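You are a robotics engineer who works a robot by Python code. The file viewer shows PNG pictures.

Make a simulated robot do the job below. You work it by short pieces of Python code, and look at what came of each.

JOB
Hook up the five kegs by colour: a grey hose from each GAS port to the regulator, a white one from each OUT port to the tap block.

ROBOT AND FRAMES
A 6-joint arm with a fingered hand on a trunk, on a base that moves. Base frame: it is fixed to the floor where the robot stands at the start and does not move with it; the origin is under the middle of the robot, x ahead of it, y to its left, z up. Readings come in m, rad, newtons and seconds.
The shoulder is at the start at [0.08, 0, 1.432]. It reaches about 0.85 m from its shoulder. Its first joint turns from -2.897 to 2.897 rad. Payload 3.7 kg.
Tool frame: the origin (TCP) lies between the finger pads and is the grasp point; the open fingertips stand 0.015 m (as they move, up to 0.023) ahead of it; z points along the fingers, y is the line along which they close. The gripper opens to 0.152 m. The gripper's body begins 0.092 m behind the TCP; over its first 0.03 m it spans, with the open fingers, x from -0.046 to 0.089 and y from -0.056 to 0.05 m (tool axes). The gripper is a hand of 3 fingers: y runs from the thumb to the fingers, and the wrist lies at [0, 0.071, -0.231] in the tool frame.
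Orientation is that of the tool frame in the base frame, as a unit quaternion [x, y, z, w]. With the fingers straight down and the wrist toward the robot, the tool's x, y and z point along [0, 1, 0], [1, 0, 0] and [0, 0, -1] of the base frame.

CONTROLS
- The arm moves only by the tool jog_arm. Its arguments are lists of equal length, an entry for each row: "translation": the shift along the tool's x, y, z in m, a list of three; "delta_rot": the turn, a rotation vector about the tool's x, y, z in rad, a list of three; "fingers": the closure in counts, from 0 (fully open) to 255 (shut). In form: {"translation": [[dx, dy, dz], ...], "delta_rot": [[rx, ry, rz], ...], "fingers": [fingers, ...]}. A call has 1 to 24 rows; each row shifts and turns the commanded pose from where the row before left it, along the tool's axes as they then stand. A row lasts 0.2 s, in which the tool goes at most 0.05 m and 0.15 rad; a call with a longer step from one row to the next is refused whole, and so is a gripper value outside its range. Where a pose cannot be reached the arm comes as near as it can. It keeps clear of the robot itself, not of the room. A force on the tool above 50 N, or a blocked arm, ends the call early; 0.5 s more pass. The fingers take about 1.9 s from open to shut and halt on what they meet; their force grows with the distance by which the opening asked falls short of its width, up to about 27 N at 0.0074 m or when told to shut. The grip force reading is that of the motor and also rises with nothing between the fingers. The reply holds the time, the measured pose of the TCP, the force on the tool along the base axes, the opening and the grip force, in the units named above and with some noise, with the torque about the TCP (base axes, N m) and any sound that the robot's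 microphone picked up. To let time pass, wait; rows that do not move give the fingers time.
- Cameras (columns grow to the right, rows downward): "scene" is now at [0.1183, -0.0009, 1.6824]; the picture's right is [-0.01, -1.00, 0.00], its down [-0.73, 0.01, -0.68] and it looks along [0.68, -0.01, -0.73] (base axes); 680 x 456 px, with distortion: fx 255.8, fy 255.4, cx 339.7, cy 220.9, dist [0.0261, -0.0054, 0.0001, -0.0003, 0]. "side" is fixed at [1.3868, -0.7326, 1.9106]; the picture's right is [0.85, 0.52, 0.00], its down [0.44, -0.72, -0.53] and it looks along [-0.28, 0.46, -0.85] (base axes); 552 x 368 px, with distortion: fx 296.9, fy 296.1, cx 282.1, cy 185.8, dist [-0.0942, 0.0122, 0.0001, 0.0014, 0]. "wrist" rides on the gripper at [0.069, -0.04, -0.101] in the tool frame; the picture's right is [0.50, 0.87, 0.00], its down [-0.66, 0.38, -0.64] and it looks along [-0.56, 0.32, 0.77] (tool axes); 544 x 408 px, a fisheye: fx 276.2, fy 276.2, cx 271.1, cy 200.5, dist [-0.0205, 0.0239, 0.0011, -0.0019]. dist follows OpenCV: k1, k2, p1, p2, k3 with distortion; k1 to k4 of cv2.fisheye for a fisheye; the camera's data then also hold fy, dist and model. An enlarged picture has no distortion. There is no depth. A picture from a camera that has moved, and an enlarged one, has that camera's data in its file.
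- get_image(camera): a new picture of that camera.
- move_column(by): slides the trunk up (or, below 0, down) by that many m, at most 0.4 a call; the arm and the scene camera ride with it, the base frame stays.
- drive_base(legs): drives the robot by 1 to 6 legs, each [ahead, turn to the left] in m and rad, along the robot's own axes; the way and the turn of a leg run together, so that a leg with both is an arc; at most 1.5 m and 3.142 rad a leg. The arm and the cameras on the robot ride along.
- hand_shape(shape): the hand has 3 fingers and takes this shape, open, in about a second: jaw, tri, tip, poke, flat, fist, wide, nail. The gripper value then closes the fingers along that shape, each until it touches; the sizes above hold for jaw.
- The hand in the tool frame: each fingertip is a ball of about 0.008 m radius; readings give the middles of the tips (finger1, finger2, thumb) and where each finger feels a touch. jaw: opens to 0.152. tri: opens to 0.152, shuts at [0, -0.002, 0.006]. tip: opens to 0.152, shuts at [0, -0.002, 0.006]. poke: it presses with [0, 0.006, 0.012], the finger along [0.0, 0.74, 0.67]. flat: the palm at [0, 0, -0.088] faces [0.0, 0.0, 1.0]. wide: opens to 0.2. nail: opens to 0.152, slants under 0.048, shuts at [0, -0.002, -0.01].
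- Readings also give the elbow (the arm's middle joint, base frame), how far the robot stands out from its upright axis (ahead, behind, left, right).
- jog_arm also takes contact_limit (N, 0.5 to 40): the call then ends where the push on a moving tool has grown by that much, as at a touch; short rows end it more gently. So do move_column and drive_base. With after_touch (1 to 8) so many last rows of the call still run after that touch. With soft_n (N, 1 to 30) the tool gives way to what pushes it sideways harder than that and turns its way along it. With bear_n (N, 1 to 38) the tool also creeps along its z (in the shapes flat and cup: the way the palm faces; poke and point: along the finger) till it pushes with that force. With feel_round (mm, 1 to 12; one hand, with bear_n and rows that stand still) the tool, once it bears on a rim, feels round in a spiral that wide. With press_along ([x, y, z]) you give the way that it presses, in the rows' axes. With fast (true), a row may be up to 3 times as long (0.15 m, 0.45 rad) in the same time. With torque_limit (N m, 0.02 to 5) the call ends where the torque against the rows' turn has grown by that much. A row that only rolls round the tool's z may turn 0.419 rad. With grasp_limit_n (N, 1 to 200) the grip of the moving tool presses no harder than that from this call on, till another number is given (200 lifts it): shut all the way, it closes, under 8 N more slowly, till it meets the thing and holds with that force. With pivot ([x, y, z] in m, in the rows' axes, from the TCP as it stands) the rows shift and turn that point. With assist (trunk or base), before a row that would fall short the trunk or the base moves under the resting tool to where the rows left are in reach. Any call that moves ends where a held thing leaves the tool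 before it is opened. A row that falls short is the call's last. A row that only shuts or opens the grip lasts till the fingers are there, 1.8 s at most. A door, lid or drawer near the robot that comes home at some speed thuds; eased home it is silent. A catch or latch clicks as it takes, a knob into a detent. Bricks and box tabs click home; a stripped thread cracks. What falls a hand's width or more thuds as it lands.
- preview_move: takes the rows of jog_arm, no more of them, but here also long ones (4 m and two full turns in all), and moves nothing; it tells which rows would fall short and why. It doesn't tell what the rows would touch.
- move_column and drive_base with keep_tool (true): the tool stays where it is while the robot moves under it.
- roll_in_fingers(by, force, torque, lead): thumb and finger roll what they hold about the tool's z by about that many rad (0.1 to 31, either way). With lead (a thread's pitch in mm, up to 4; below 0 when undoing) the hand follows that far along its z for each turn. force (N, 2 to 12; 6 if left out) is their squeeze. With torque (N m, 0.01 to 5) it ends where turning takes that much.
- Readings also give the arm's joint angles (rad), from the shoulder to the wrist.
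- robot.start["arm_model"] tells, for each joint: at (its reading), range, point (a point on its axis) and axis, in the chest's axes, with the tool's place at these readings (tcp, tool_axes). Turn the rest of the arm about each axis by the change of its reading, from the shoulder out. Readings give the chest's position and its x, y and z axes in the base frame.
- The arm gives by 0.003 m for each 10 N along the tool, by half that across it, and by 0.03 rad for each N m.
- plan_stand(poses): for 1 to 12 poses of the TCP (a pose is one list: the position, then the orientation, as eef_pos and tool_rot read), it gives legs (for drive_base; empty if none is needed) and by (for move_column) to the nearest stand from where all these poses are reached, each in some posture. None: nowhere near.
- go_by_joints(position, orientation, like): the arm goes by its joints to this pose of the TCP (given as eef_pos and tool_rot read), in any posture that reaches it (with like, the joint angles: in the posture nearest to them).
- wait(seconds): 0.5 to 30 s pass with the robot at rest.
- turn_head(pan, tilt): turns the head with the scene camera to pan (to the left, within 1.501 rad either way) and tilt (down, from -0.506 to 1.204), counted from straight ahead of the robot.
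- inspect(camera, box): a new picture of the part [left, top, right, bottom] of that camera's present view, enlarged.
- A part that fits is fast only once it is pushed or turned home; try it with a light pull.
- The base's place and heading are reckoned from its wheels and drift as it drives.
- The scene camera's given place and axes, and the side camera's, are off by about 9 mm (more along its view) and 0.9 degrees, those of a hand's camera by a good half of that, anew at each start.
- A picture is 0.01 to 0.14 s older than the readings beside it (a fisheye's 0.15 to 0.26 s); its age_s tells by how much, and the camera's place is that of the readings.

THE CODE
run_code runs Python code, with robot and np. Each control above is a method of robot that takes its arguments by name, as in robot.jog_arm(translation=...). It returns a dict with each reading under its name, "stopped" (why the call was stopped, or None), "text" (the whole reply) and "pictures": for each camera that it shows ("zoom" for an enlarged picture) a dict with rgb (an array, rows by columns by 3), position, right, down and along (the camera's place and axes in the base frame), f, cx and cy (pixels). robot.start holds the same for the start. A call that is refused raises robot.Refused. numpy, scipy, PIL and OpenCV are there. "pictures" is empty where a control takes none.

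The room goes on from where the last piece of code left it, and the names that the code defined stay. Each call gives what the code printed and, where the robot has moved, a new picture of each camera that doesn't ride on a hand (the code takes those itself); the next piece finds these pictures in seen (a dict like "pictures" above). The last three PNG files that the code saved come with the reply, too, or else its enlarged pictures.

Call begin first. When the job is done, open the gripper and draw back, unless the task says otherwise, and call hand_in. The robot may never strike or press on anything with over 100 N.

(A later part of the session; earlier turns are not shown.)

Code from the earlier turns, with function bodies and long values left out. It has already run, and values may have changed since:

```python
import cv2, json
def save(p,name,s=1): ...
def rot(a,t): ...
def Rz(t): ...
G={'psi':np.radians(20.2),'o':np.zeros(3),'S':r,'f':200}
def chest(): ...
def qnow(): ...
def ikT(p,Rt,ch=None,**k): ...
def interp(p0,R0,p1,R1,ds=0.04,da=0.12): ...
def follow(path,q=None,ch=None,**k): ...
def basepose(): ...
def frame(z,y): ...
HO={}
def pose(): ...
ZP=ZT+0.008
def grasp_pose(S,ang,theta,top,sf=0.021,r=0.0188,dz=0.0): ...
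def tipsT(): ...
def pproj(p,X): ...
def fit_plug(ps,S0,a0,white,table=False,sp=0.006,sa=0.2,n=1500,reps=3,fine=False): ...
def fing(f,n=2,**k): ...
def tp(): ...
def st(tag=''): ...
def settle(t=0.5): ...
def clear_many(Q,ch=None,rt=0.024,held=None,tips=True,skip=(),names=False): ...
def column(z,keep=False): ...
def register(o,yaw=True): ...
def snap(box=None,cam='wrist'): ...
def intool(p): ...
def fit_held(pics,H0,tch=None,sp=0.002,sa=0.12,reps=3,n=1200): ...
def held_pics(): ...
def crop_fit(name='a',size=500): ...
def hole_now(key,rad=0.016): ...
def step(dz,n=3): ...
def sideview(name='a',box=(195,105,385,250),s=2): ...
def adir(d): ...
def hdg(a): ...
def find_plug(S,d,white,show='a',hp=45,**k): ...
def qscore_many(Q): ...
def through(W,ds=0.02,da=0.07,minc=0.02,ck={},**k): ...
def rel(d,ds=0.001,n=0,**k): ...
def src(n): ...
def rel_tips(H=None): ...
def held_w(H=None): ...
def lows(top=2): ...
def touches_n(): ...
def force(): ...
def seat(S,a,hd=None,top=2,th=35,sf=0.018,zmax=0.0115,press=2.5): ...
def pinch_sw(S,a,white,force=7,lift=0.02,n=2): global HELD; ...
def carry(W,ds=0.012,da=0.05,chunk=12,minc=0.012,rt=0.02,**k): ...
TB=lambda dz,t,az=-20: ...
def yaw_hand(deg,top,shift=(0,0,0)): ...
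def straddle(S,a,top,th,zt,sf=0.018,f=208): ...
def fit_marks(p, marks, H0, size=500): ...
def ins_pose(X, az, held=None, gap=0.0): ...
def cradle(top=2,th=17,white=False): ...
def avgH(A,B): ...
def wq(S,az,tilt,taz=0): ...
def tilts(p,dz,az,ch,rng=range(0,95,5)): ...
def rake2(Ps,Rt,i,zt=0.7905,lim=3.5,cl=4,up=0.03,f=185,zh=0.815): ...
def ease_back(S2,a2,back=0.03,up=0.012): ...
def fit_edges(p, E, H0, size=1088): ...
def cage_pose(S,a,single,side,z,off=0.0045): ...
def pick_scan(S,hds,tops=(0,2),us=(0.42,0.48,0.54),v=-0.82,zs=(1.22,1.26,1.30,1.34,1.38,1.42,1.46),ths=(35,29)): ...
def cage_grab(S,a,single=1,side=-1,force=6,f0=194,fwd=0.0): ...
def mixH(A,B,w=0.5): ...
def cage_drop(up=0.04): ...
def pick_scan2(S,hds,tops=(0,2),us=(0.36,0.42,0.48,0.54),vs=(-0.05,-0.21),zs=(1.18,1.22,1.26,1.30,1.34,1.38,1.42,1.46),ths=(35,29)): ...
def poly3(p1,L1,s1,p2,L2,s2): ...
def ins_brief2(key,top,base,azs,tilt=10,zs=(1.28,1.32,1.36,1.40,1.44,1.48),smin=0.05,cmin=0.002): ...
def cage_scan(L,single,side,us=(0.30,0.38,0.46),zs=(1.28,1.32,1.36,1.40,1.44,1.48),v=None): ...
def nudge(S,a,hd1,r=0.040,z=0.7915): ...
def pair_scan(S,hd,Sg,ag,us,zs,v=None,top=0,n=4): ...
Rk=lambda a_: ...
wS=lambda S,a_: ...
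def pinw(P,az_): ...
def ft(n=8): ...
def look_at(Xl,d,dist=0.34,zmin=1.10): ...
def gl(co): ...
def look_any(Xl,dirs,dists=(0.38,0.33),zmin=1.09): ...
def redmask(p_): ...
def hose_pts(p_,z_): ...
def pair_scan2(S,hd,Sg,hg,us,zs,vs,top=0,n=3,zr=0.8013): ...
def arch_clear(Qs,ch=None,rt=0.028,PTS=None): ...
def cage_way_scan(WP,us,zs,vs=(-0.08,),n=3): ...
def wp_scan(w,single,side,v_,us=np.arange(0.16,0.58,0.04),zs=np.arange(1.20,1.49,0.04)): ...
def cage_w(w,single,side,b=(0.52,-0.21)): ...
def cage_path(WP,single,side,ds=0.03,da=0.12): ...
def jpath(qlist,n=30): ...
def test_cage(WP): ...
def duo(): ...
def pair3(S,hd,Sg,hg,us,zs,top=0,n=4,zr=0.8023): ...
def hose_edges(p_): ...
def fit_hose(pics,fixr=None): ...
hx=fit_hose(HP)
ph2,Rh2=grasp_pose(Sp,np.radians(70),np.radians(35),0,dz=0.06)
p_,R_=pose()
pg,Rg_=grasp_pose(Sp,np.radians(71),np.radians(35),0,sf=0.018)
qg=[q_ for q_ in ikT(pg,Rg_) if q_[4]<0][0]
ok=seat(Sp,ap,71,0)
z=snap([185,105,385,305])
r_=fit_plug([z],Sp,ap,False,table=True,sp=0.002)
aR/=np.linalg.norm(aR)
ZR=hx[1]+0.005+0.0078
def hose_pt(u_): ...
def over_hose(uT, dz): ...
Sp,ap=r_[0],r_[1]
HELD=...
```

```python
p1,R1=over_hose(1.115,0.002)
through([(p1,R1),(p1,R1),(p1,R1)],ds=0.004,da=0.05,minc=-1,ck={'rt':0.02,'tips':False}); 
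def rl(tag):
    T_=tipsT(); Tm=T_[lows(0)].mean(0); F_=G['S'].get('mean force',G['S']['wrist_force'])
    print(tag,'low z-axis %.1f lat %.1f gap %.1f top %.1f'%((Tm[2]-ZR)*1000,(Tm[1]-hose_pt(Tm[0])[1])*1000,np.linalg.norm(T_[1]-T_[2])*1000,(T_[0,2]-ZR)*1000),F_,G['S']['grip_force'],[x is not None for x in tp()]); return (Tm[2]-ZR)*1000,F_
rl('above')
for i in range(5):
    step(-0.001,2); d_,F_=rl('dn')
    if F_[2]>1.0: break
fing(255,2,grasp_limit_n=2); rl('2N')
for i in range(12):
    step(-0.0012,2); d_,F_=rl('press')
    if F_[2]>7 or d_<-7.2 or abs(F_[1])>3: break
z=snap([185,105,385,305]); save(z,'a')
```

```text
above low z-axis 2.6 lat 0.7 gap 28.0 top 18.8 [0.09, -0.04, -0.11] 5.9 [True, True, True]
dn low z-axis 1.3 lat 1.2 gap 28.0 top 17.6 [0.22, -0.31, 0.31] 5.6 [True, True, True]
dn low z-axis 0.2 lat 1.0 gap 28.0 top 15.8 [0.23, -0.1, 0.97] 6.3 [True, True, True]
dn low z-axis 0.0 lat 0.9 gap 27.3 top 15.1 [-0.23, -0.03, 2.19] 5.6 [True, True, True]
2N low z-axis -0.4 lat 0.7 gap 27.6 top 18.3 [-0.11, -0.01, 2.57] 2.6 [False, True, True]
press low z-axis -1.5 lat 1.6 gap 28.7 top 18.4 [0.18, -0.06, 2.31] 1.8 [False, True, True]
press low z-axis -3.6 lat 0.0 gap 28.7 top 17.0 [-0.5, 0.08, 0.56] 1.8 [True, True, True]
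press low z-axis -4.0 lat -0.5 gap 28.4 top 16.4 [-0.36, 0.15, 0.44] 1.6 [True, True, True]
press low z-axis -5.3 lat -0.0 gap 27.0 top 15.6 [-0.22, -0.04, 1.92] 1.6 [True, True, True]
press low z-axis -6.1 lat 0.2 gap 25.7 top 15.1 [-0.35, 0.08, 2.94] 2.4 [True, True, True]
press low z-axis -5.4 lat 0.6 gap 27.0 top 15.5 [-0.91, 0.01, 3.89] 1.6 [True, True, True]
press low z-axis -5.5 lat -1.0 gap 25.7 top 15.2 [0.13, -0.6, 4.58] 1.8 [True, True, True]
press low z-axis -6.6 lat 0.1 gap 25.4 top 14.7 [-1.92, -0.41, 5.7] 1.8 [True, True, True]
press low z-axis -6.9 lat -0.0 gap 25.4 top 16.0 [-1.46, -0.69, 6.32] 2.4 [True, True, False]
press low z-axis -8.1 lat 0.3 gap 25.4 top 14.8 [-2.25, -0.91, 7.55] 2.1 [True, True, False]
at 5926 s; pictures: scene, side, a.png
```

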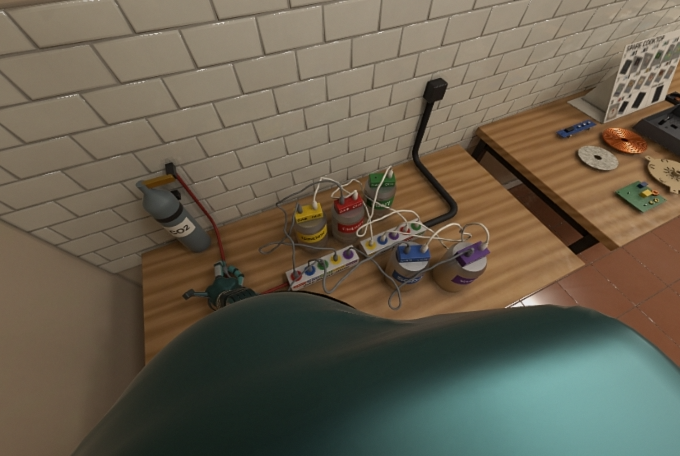

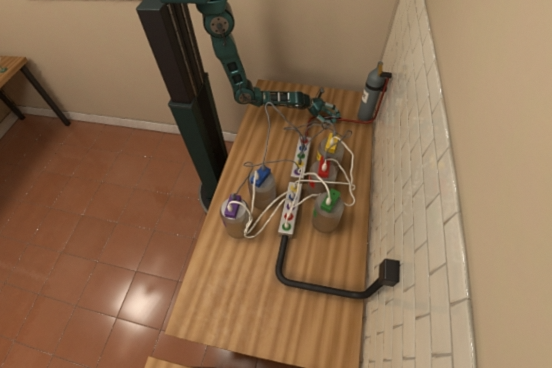

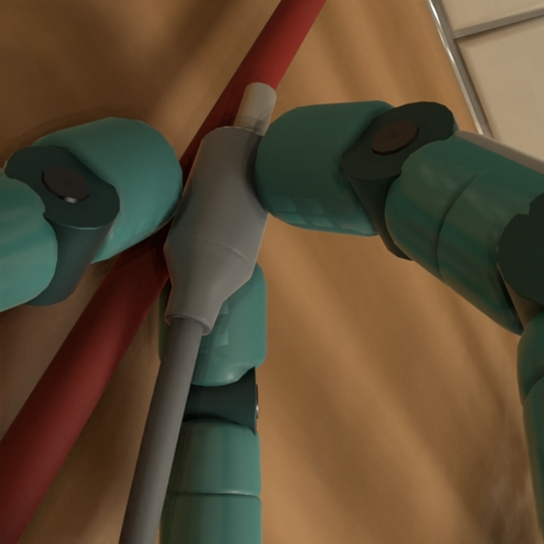

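```python
S_,a_,s_=fit_plug([z],hose_pt(1.133),adir(8),False,sp=0.003,sa=0.15); print(S_.round(4),hdg(a_),np.degrees(np.arcsin(a_[2])),s_,'behind',(S_-tipsT()[lows(0)].mean(0))@a_*1000)
pp,RR=pose(); HELD={'S':RR.T@(S_-pp),'a':RR.T@a_,'white':False}
fing(255,4,grasp_limit_n=10); rl('10N')
rel([0,0,0.016],0.003,n=1); rl('up'); st('up')
H_=fit_held(held_pics()[:1],HELD,tp(),sa=0.25); rel_tips(H_); HELD=H_; crop_fit('b')
```

```text
[ 1.12   -0.0315  0.8142] 16.410657033932672 -5.308230780723155 0.462 behind 4.7030102217150285
10N low z-axis -5.9 lat 0.2 gap 22.4 top 14.3 [-1.4, -1.02, 7.16] 10.1 [True, True, True]
up low z-axis 6.5 lat 0.7 gap 22.4 top 25.9 [-0.3, -0.4, -0.7] 9.7 [True, True, True]
up z 0.8252 tipz [0.8372 0.8185 0.817 ] r [0.0166 0.012  0.0138] tz [0.0059 0.0034 0.0039] [True, True, True] chord 13.6 0.017 9.7 [-0.3, -0.4, -0.7]
held [ 4.7 -0.8  4. ] [ 0.474 -0.151  0.868] th 29.8 score 0.41 off []
tips (behind shoulder, left, up) mm [[-5.2, -2.6, 11.9], [8.7, -12.3, -6.8], [0.5, 8.1, -11.3]]
at 5929 s; pictures: scene, side, b.png
```

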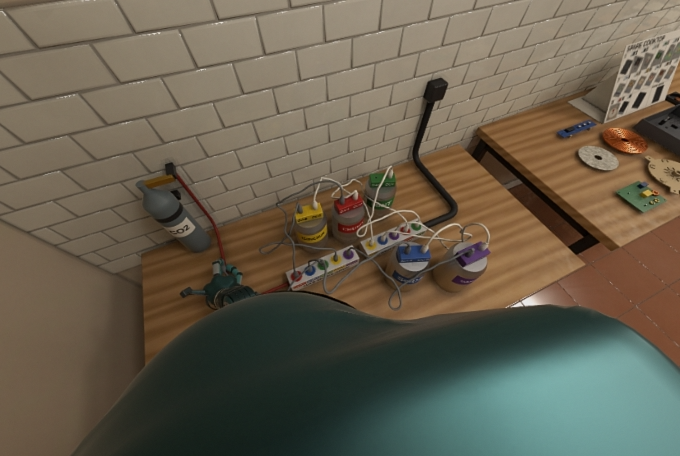

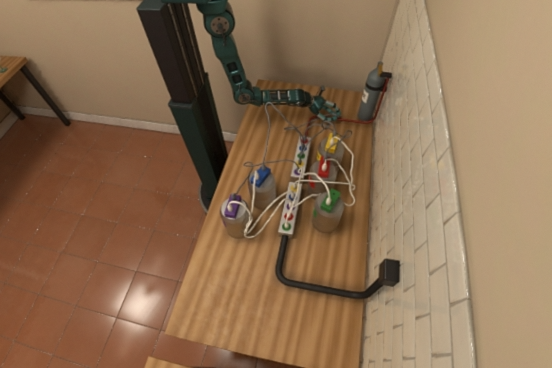

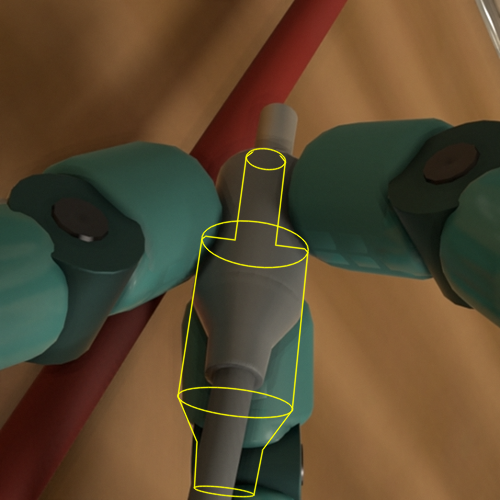

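```python
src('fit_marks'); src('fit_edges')
pics=held_pics()[:1]; best=None
for sb in (0.008,0.013):
    for a0 in ([0.3,-0.05,0.95],[0.15,0.0,0.99]):
        a0=np.array(a0)/np.linalg.norm(a0); C0=np.array(G['S']['fingertips']).mean(0)
        H_=fit_held(pics,{'S':C0+a0*sb,'a':a0,'white':False},tp(),sa=0.12,reps=2); rel_tips(H_)
HELD=H_; crop_fit('b'); st(); print(tp())
```

```text
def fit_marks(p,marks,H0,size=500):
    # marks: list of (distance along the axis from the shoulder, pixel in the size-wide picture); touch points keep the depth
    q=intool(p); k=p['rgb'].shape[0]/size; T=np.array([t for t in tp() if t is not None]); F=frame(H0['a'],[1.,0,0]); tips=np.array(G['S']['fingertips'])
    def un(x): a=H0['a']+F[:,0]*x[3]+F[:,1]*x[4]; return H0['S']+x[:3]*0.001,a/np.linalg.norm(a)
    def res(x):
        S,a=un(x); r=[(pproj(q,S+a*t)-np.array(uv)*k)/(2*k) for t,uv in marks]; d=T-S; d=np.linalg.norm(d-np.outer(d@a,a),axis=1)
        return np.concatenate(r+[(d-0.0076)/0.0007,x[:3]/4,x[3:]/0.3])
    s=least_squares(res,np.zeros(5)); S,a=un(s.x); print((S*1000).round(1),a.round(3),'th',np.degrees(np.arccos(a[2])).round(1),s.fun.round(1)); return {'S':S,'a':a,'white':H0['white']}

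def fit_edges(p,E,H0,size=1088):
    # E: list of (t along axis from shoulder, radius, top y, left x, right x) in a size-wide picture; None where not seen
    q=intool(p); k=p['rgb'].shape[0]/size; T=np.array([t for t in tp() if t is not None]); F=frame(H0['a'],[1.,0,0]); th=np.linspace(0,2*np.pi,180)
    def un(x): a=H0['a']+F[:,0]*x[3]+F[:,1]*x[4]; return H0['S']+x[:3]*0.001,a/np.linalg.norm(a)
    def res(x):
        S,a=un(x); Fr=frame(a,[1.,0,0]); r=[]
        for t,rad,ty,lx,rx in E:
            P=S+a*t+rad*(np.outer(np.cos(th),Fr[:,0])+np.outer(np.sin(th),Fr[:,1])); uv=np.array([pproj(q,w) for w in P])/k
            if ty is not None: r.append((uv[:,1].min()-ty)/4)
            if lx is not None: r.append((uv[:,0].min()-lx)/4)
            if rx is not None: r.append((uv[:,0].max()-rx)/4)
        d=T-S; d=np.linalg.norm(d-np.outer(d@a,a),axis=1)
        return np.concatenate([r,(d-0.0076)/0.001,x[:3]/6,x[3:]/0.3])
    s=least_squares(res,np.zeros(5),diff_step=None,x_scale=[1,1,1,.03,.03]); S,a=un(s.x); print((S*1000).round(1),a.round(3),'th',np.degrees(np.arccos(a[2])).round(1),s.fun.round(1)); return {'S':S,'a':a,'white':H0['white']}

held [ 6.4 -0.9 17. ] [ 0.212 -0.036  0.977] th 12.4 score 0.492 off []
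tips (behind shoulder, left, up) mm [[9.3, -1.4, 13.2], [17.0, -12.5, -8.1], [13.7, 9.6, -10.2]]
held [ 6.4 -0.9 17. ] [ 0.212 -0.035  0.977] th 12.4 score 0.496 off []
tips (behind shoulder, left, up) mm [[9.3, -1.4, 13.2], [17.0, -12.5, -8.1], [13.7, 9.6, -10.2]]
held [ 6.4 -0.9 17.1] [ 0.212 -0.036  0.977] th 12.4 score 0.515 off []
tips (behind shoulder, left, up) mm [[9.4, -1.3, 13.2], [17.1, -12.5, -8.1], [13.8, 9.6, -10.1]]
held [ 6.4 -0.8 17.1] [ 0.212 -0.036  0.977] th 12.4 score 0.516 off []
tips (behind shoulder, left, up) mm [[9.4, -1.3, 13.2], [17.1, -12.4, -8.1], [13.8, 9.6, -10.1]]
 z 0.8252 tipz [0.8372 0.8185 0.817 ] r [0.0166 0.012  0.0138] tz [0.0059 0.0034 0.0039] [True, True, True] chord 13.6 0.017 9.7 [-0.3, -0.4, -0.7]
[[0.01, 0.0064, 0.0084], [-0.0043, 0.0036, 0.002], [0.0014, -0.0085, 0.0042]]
at 5933 s; pictures: b.png
```

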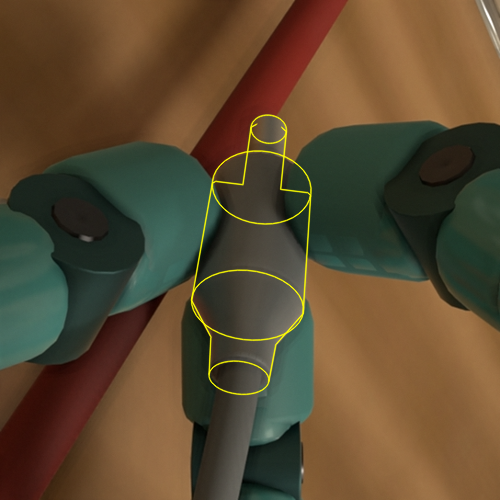

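```python
fing(255,5,grasp_limit_n=200); st('27N')
rel([0,0,0.03],0.006,n=1); settle(2.0); st('up')
H_=fit_held(held_pics()[:1],HELD,tp(),sa=0.12); rel_tips(H_); HELD=H_; crop_fit('a'); print(tp())
sideview('b',(235,55,395,215),2)
ins_brief2('Gg',0,basepose()[:2],range(100,300,10),tilt=10)
```

```text
27N z 0.8251 tipz [0.8359 0.8193 0.8177] r [0.0156 0.0097 0.0117] tz [0.0064 0.0032 0.0043] [True, True, True] chord 12.2 0.0153 26.9 [0.9, -0.6, 0.3]
up z 0.8543 tipz [0.8663 0.8485 0.8475] r [0.0166 0.0097 0.0105] tz [0.0059 0.0032 0.004 ] [True, True, True] chord 10.6 0.0152 27.6 [-0.4, 0.0, 0.0]
held [ 4.8 -0.3 17.2] [ 0.053 -0.049  0.997] th 4.2 score 0.484 off []
tips (behind shoulder, left, up) mm [[11.2, -1.6, 12.9], [15.0, -10.1, -8.5], [13.0, 7.1, -9.3]]
[[0.0089, 0.0061, 0.0056], [-0.0027, 0.0035, 0.0032], [0.0008, -0.0065, 0.0039]]
Gg top 0 [ 0.57 -0.2 ] 110:0.11@1.28 q6=-1.5 c16 | 120:0.25@1.28 q6=-1.8 c12 | 130:0.34@1.32 q6=-1.9 c9 | 140:0.43@1.32 q6=-2.1 c8 | 150:0.48@1.32 q6=-2.2 c10 | 160:0.53@1.32 q6=-2.4 c13 | 170:0.45@1.40 q6=-2.5 c18 | 180:0.28@1.44 q6=-2.7 c24 | 190:0.06@1.28 q6=-2.9 c29 | 210:0.13@1.44 q6=2.8 c19 | 220:0.28@1.40 q6=2.7 c12 | 230:0.34@1.28 q6=2.6 c5
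at 5944 s; pictures: scene, side, a.png, b.png
```

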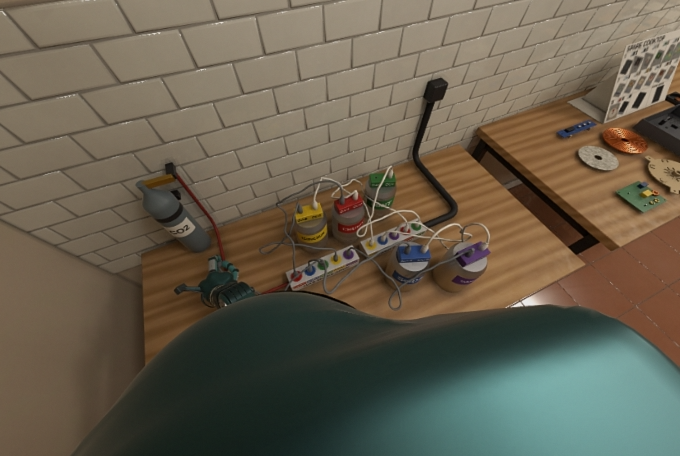

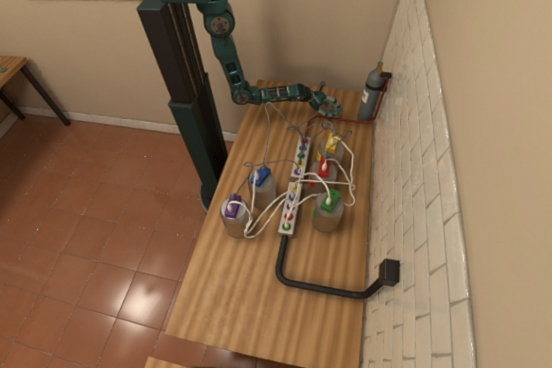

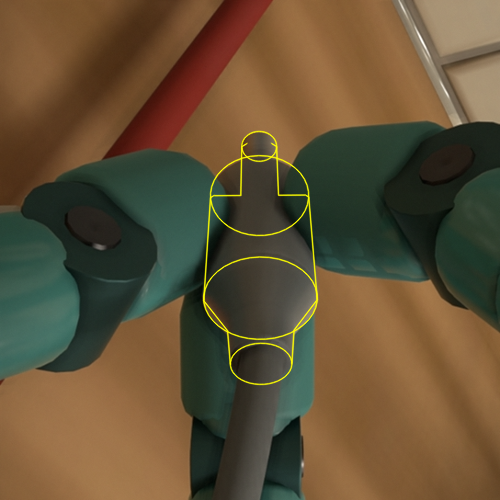

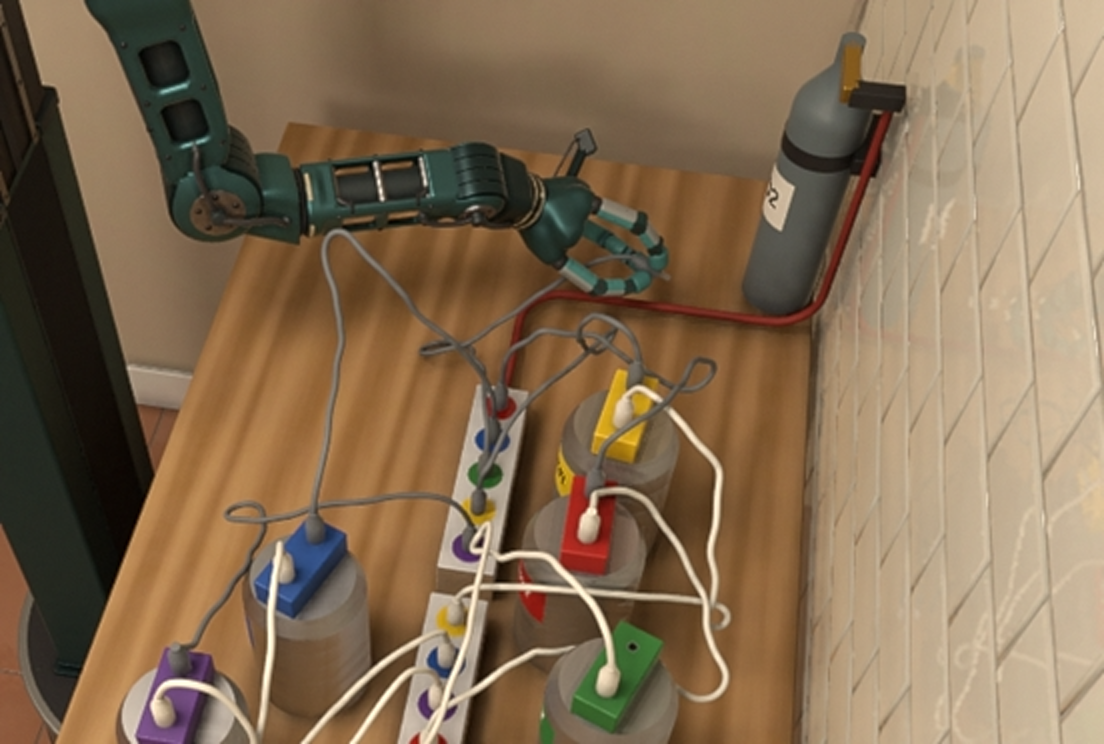

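```python
key='Gg'; X=HO['Gg']; G['target']='Gg' if 'target' in G else None; print(X, HO['Go'])
def sim_way(Wl,q0,ch,p0,R0):
    path=[]
    for p1,R1 in Wl: path+=interp(p0,R0,np.array(p1,float),R1,0.015,0.06); p0,R0=np.array(p1,float),R1
    qs,wv=follow(path,q0,ch,rt=0.02)
    if qs is None: print('bad',wv,len(path)); return
    qs=np.array(qs); print(len(path),clear_many(qs,ch,rt=0.02,held=HELD,names=True),arch_clear(qs,ch,0.02),'s',qscore_many(qs).min().round(2),'min',qs.min(0).round(2),'max',qs.max(0).round(2),'end',qs[-1].round(2))
c_,C_=chest(); p_,R_=pose()
for zc_ in (1.48,1.44):
    ch=(np.array([c_[0],c_[1],zc_]),C_); dz=zc_-c_[2]
    for azf in (220,228):
        Wl=[wq([1.08,-0.06,1.06],325,50,0),wq([1.06,-0.22,1.15],285,48,345),wq([1.08,-0.40,1.15],250,38,325),wq([1.115,-0.55,1.09],azf+8,15,315),wq(X+[0,0,0.065],azf,0),wq(X+[0,0,0.02],azf,0)]
        print(zc_,azf,end=' '); sim_way(Wl,qnow(),ch,p_+[0,0,dz],R_)
```

```text
[ 1.12698807 -0.59931029  0.97480674] [ 1.10946374 -0.64142894  0.97480565]
1.48 220 bad ('reach', 53) 56
1.48 228 bad ('reach', 52) 56
1.44 220 bad ('limit', 24, array([ 0.1 ,  0.01,  2.57,  0.43, -1.4 ,  2.21])) 57
1.44 228 bad ('limit', 24, array([ 0.1 ,  0.01,  2.57,  0.43, -1.4 ,  2.21])) 57
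at 5944 s; pictures: none, as the robot has not moved
```

```python
ch=(np.array([c_[0],c_[1],1.48]),C_); dz=1.48-c_[2]
for azf in (218,226):
  for hh in (0.095,0.115):
    Wl=[wq([1.08,-0.06,1.06],325,50,0),wq([1.06,-0.22,1.15],285,45,345),wq([1.08,-0.40,1.15],250,35,325),wq([1.115,-0.55,1.12],azf+8,15,315),wq(X+[0,0,hh],azf,0)]
    print(hh,azf,end=' '); sim_way(Wl,qnow(),ch,p_+[0,0,dz],R_)
    for g_ in (0.01,-0.015):
        pe,Re=ins_pose(X,np.radians(azf),gap=g_); che=(np.array([c_[0],c_[1],1.48-(hh-0.0151-g_)]),C_); qe=[q_ for q_ in ikT(pe,Re,che) if q_[4]<0]
        if qe: print('    ',g_,che[0][2].round(3),clear_many(np.array(qe[:1]),che,rt=0.016,tips=False,names=True),arch_clear(qe[:1],che,0.02))
```

```text
0.095 218 52 (0.0579, 'plugGo', 'pin', 51) (0.043, 'upper', 39) s 0.09 min [-0.38 -0.11  0.67  0.28 -1.4   0.98] max [ 0.74  1.01  2.48  0.45 -0.76  2.76] end [ 0.74  1.01  0.67  0.28 -1.09  2.75]
     0.01 1.41 (0.0325, 'plugGo', 'f1m', 0) (0.149, 'upper', 0)
     -0.015 1.385 (0.0122, 'plugGo', 'f1m', 0) (0.128, 'upper', 0)
0.115 218 52 (0.062, 'self', 'elbow', 16) (0.043, 'upper', 39) s 0.09 min [-0.38 -0.11  0.74  0.27 -1.4   0.98] max [ 0.74  1.01  2.48  0.45 -0.76  2.78] end [ 0.74  1.01  0.74  0.27 -1.16  2.78]
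     0.01 1.39 (0.0325, 'plugGo', 'f1m', 0) (0.132, 'upper', 0)
     -0.015 1.365 (0.0122, 'plugGo', 'f1m', 0) (0.111, 'upper', 0)
0.095 226 52 (0.0579, 'plugGo', 'pin', 51) (0.043, 'elbow', 38) s 0.09 min [-0.38 -0.11  0.59  0.36 -1.42  0.98] max [ 0.75  1.04  2.48  0.45 -0.76  2.61] end [ 0.75  1.04  0.59  0.38 -1.1   2.58]
     0.01 1.41 (0.0302, 'plugGo', 'f1m', 0) (0.16, 'upper', 0)
     -0.015 1.385 (0.0081, 'plugGo', 'f1m', 0) (0.139, 'upper', 0)
0.115 226 52 (0.062, 'self', 'elbow', 16) (0.043, 'elbow', 38) s 0.09 min [-0.38 -0.11  0.68  0.36 -1.42  0.98] max [ 0.75  1.04  2.48  0.45 -0.76  2.62] end [ 0.75  1.04  0.68  0.36 -1.17  2.61]
     0.01 1.39 (0.0302, 'plugGo', 'f1m', 0) (0.142, 'upper', 0)
     -0.015 1.365 (0.0081, 'plugGo', 'f1m', 0) (0.118, 'upper', 0)
at 5944 s; pictures: none, as the robot has not moved
```

```python
column(1.48); st('col')
Wl=[wq([1.08,-0.06,1.06],325,50,0),wq([1.06,-0.22,1.15],285,45,345),wq([1.08,-0.40,1.15],250,35,325),wq([1.115,-0.55,1.12],226,15,315),wq(X+[0,0,0.11],218,0)]
ok=carry(Wl[:2],ds=0.015,da=0.06)
sideview('b',(235,55,395,215),2); save(snap(),'a',2)
```

```text
col z 0.9512 tipz [0.9632 0.9449 0.9444] r [0.0166 0.009  0.0105] tz [0.0059 0.0035 0.004 ] [True, True, True] chord 9.9 0.015 26.6 [-0.3, 1.0, 0.3]
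24 (0.0782, 'co2', 'ttip', 0) ([[-0.27, -0.1, 2.19, 0.44, -1.1, 1.76], [0.11, -0.06, 2.48, 0.45, -1.31, 2.16]], 'q2min', np.float64(-0.12))
carried z 1.1604 tipz [1.1617 1.1525 1.1618] r [0.0166 0.0086 0.0097] tz [0.0059 0.003  0.0023] [True, True, True] chord 10.1 0.015 26.7 [0.4, -1.0, -1.1]
at 5956 s; pictures: scene, side, b.png, a.png
```

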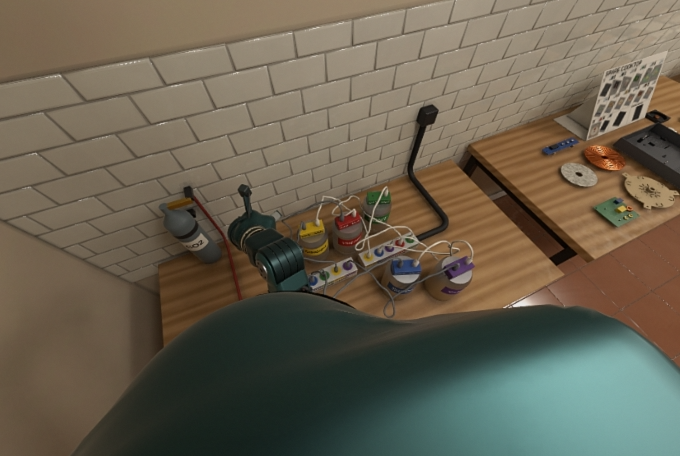

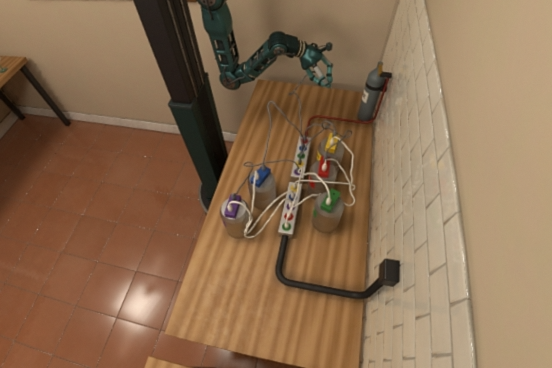

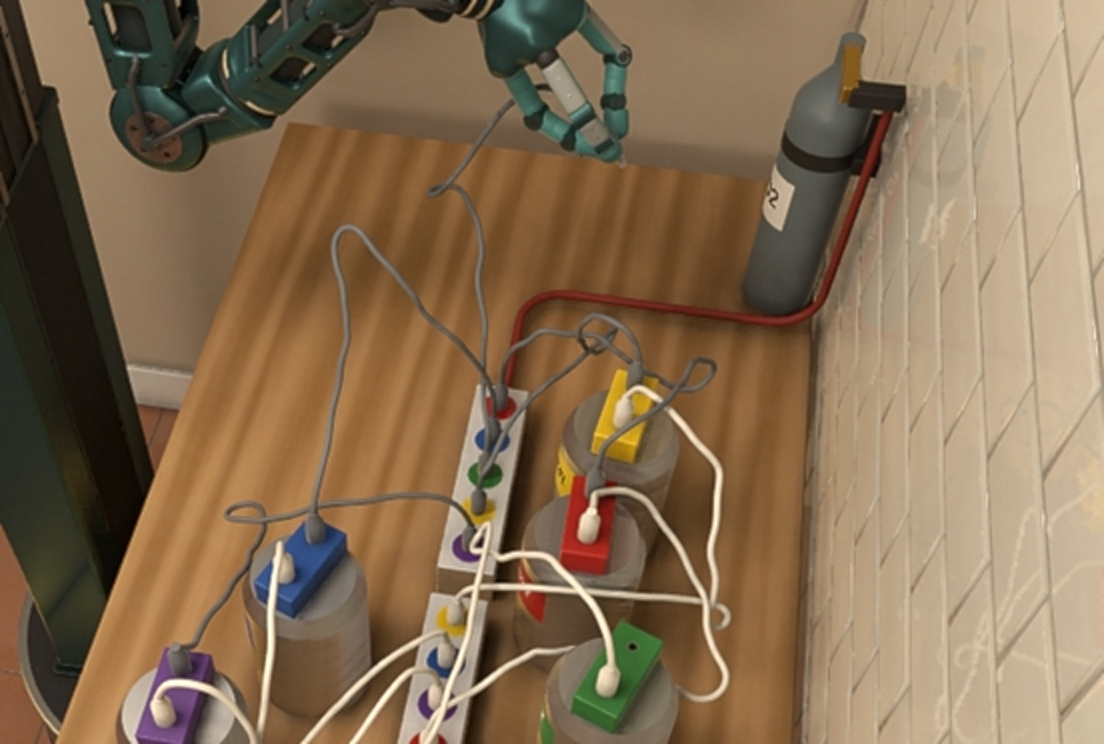

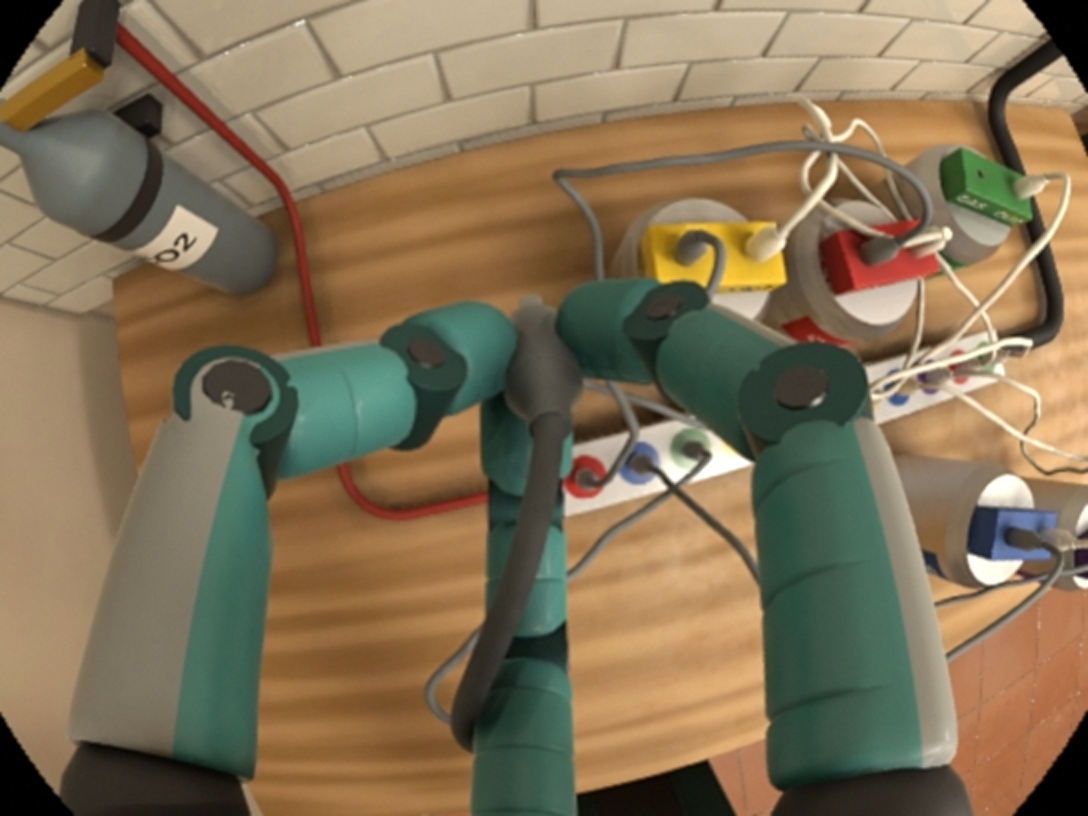

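```python
ok=carry(Wl[2:3],ds=0.012,da=0.05,chunk=8)
if ok: ok=carry([wq([1.10,-0.49,1.13],235,23,320)],ds=0.01,da=0.05,chunk=6)
print(force()[0])
sideview('b',(235,75,395,235),2); save(snap(),'a',2)
```

```text
15 (0.1312, 'plugYo', 'f2tip', 13) ([[0.33, 0.06, 2.4, 0.43, -1.35, 2.32], [0.49, 0.21, 2.25, 0.37, -1.37, 2.48]], 'q2min', np.float64(-0.05))
carried z 1.1605 tipz [1.1575 1.1552 1.1622] r [0.0174 0.0075 0.0097] tz [0.006  0.0019 0.0023] [True, True, True] chord 8.6 0.015 27.1 [0.1, -0.2, 0.8]
10 (0.1146, 'plugRg', 'f2tip', 9) ([[0.58, 0.35, 2.04, 0.35, -1.39, 2.58], [0.63, 0.45, 1.88, 0.33, -1.39, 2.64]], 'q2min', np.float64(0.23))
carried z 1.1461 tipz [1.1399 1.1421 1.1466] r [0.0173 0.0075 0.0097] tz [0.0067 0.0019 0.0023] [True, True, True] chord 8.3 0.015 26.9 [-0.5, -0.2, -0.5]
[-0.01  0.13 -0.68]
at 5969 s; pictures: scene, side, b.png, a.png
```

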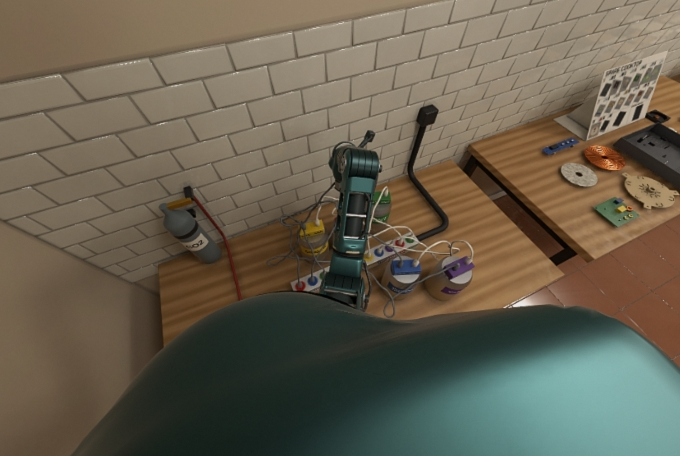

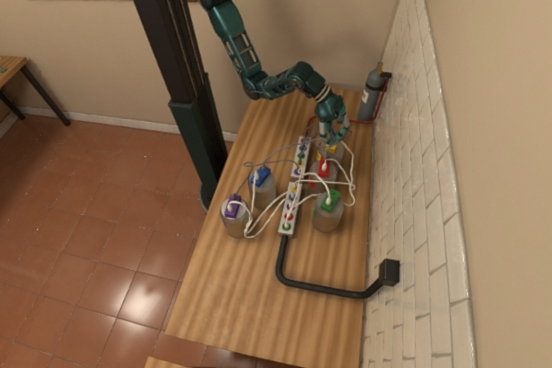

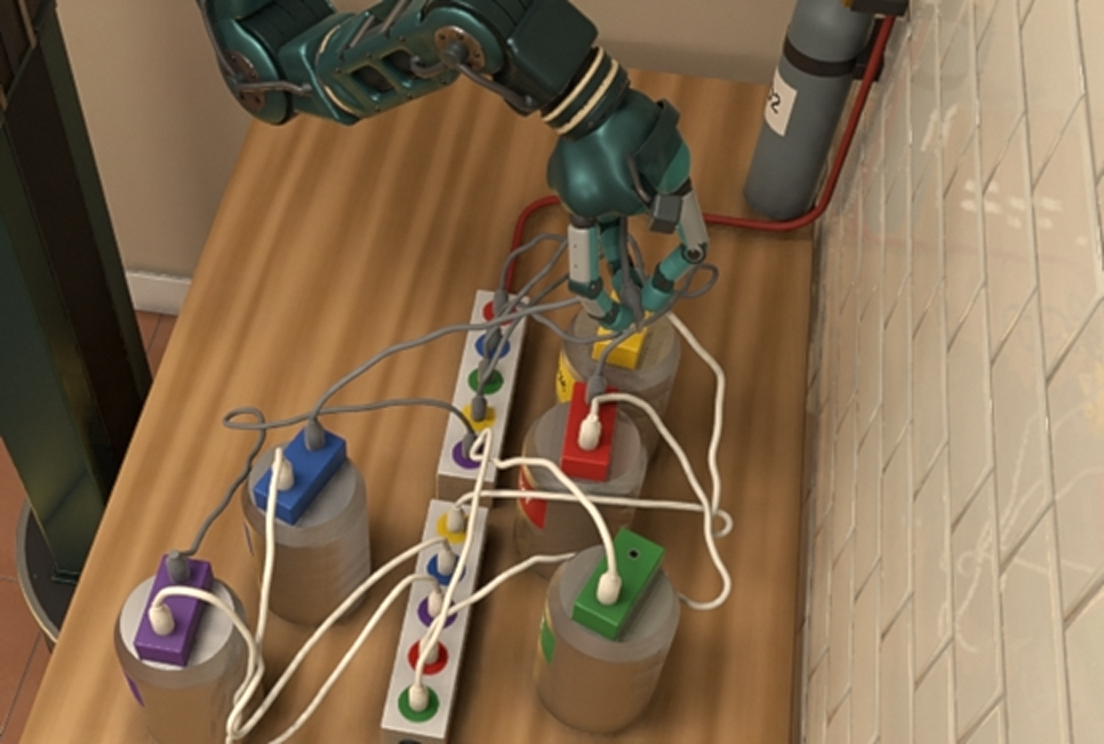

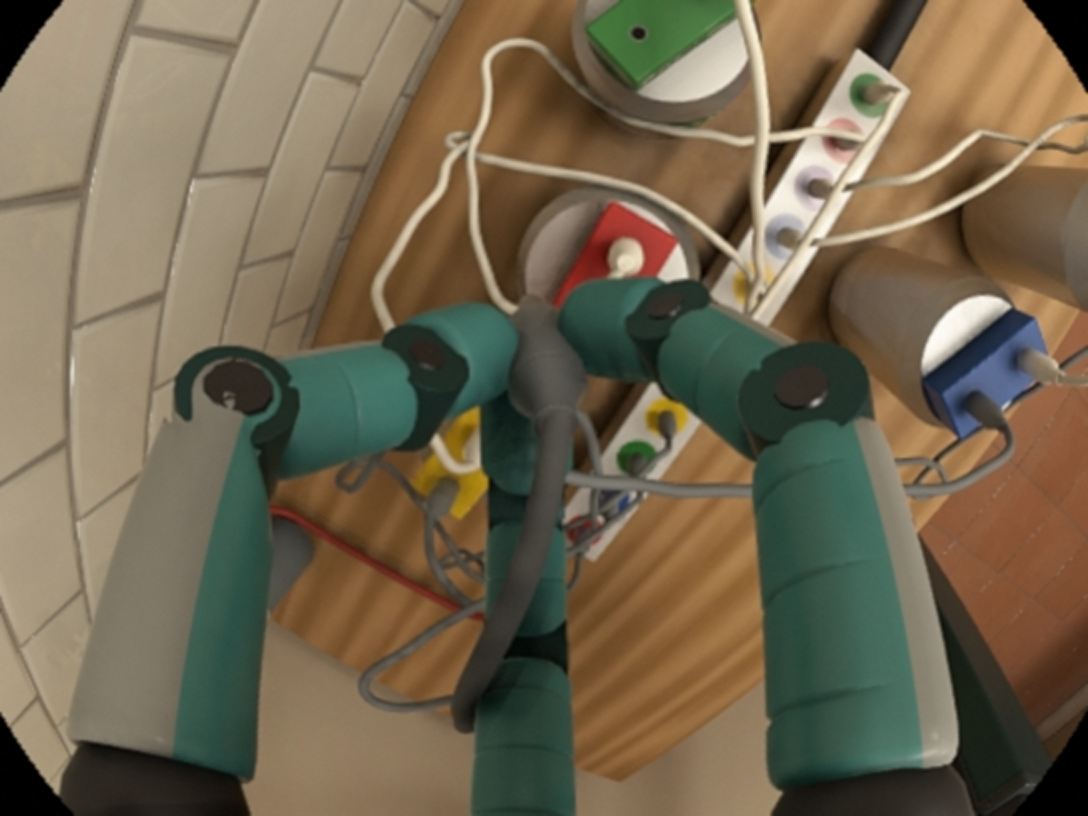

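```python
h_=hole_now('Gg',0.02)
H_=fit_held(held_pics()[:1],HELD,tp(),sa=0.10); rel_tips(H_); HELD=H_
az=218
ok=carry([wq([1.115,-0.55,1.115],226,13,315),wq(X+[-0.006,0.012,0.11],az,0)],ds=0.01,da=0.05,chunk=6); print(force()[0])
h2=hole_now('Gg',0.02)
H_=fit_held(held_pics(),HELD,tp(),sa=0.08); rel_tips(H_); crop_fit('c')
save(snap(),'a',2); sideview('b',(275,125,385,235),1)
```

```text
hole Gg [ 1.6 -1.2] r 3.63
held [ 4.5  0.1 16.9] [-0.098 -0.096  0.991] th 7.9 score 0.419 off []
tips (behind shoulder, left, up) mm [[12.0, -2.0, 11.9], [14.2, -8.4, -9.5], [13.1, 6.8, -10.5]]
13 (0.0881, 'plugGo', 'f1tip', 12) ([[0.61, 0.66, 1.5, 0.1, -1.34, 2.74], [0.66, 0.93, 0.89, 0.08, -1.22, 2.83]], 'q2min', np.float64(0.48))
carried z 1.1011 tipz [1.0967 1.0989 1.0979] r [0.0173 0.0075 0.0097] tz [0.0067 0.0019 0.0023] [True, True, True] chord 8.3 0.0149 27.1 [-0.4, -0.2, -0.4]
[ 0.24 -0.25 -0.72]
hole Gg [ 1.  -1.5] r 3.7
held [ 4.4  0.4 17.5] [-0.078 -0.127  0.989] th 8.6 score 0.433 off [-0.9 -1.6]
tips (behind shoulder, left, up) mm [[12.6, -1.2, 11.8], [15.0, -7.4, -9.6], [13.4, 7.7, -10.5]]
at 5986 s; pictures: scene, side, c.png, a.png, b.png
```

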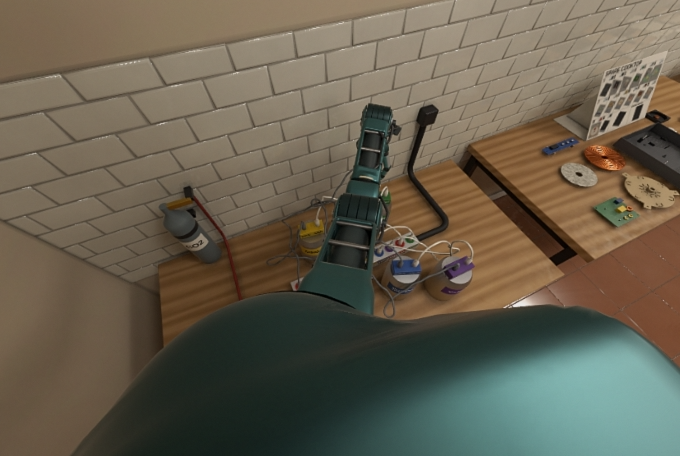

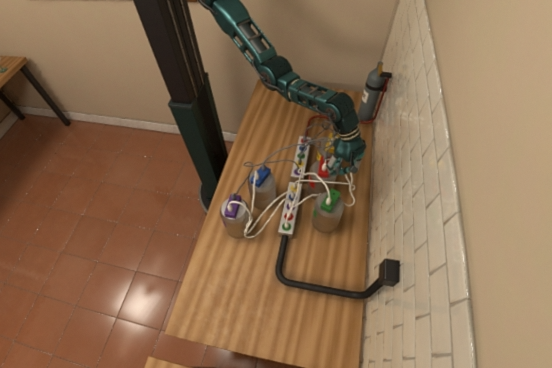

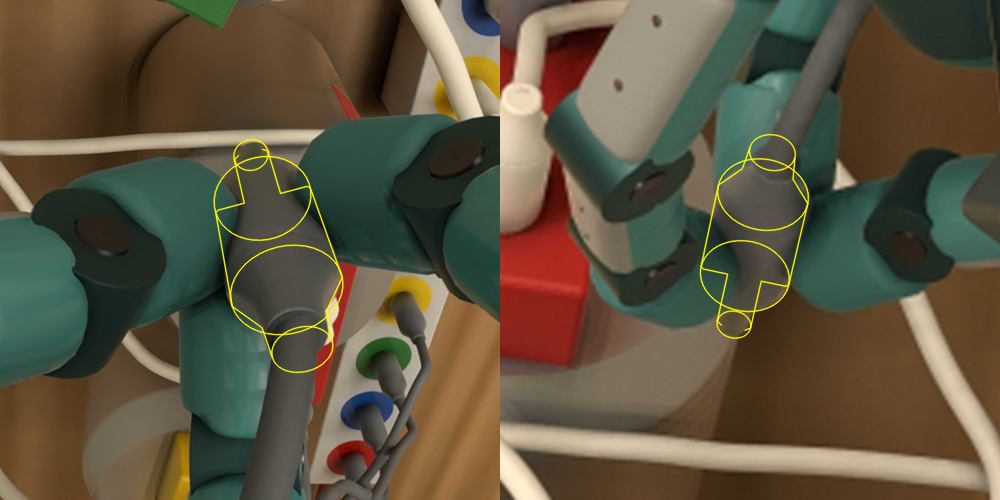

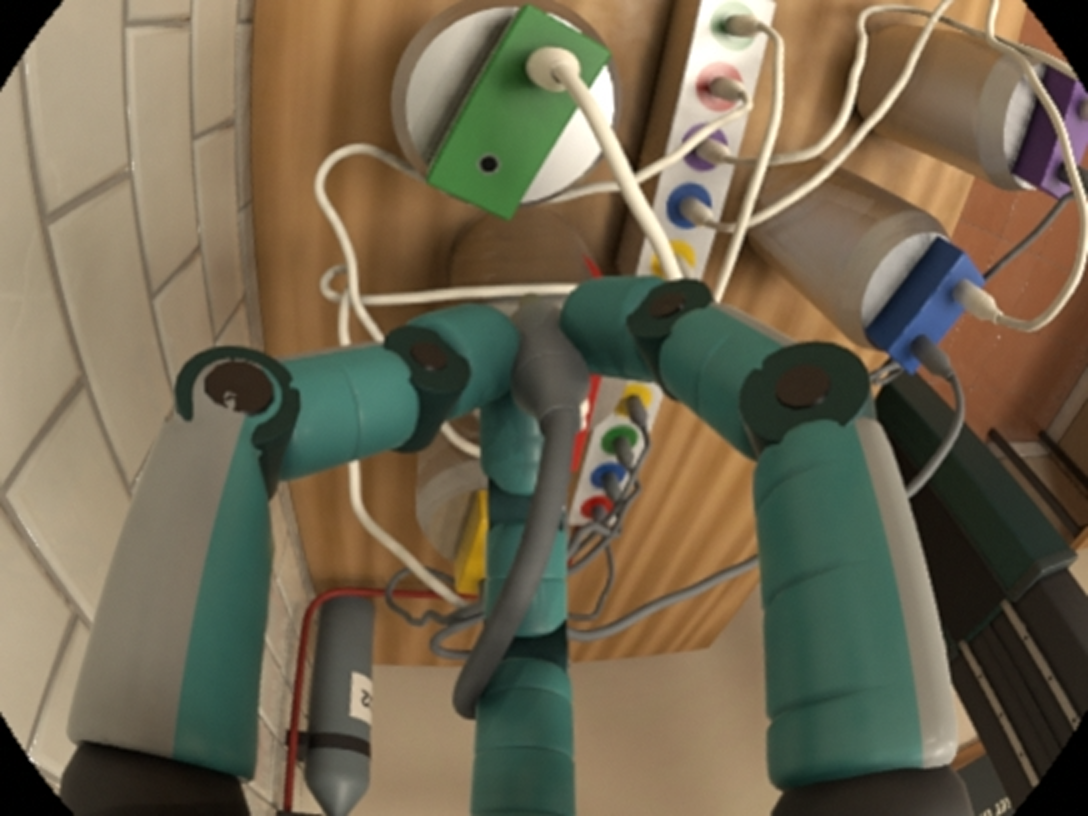

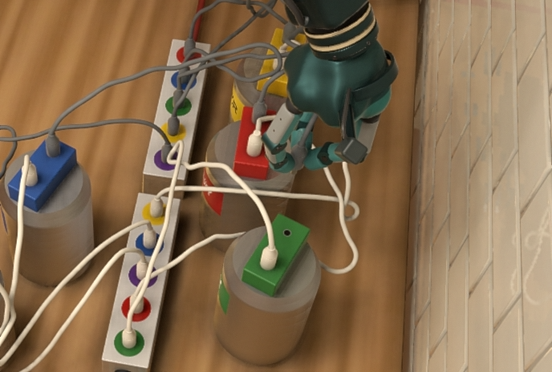

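```python
register({'Gg':h2}); X=HO['Gg']
pz=snap([225,130,315,220]); im=cv2.resize(np.clip((pz['rgb']/255.)**0.6*255,0,255).astype(np.uint8),(1088,1088),interpolation=cv2.INTER_CUBIC)
q_=intool(pz); k_=1088/pz['rgb'].shape[0]; th_=np.linspace(0,2*np.pi,60); Fr=frame(H_['a'],[1.,0,0])
for t,rad in ((0.0151,0.003),(0,0.0078),(-0.0242,0.0078),(-0.036,0.0039)):
    for w in H_['S']+H_['a']*t+rad*(np.outer(np.cos(th_),Fr[:,0])+np.outer(np.sin(th_),Fr[:,1])):
        u_,v_=pproj(q_,w)*k_; cv2.circle(im,(int(u_),int(v_)),1,(255,255,0),-1)
for g_ in range(0,1088,100): cv2.putText(im,str(g_),(g_,12),0,0.45,(0,255,255),1); cv2.putText(im,str(g_),(0,g_+4),0,0.45,(0,255,255),1)
save(im,'a')
```

```text
registered 1 shift [ 1.  -1.5] yaw 0.0 res 0.0
at 5990 s; pictures: a.png
```

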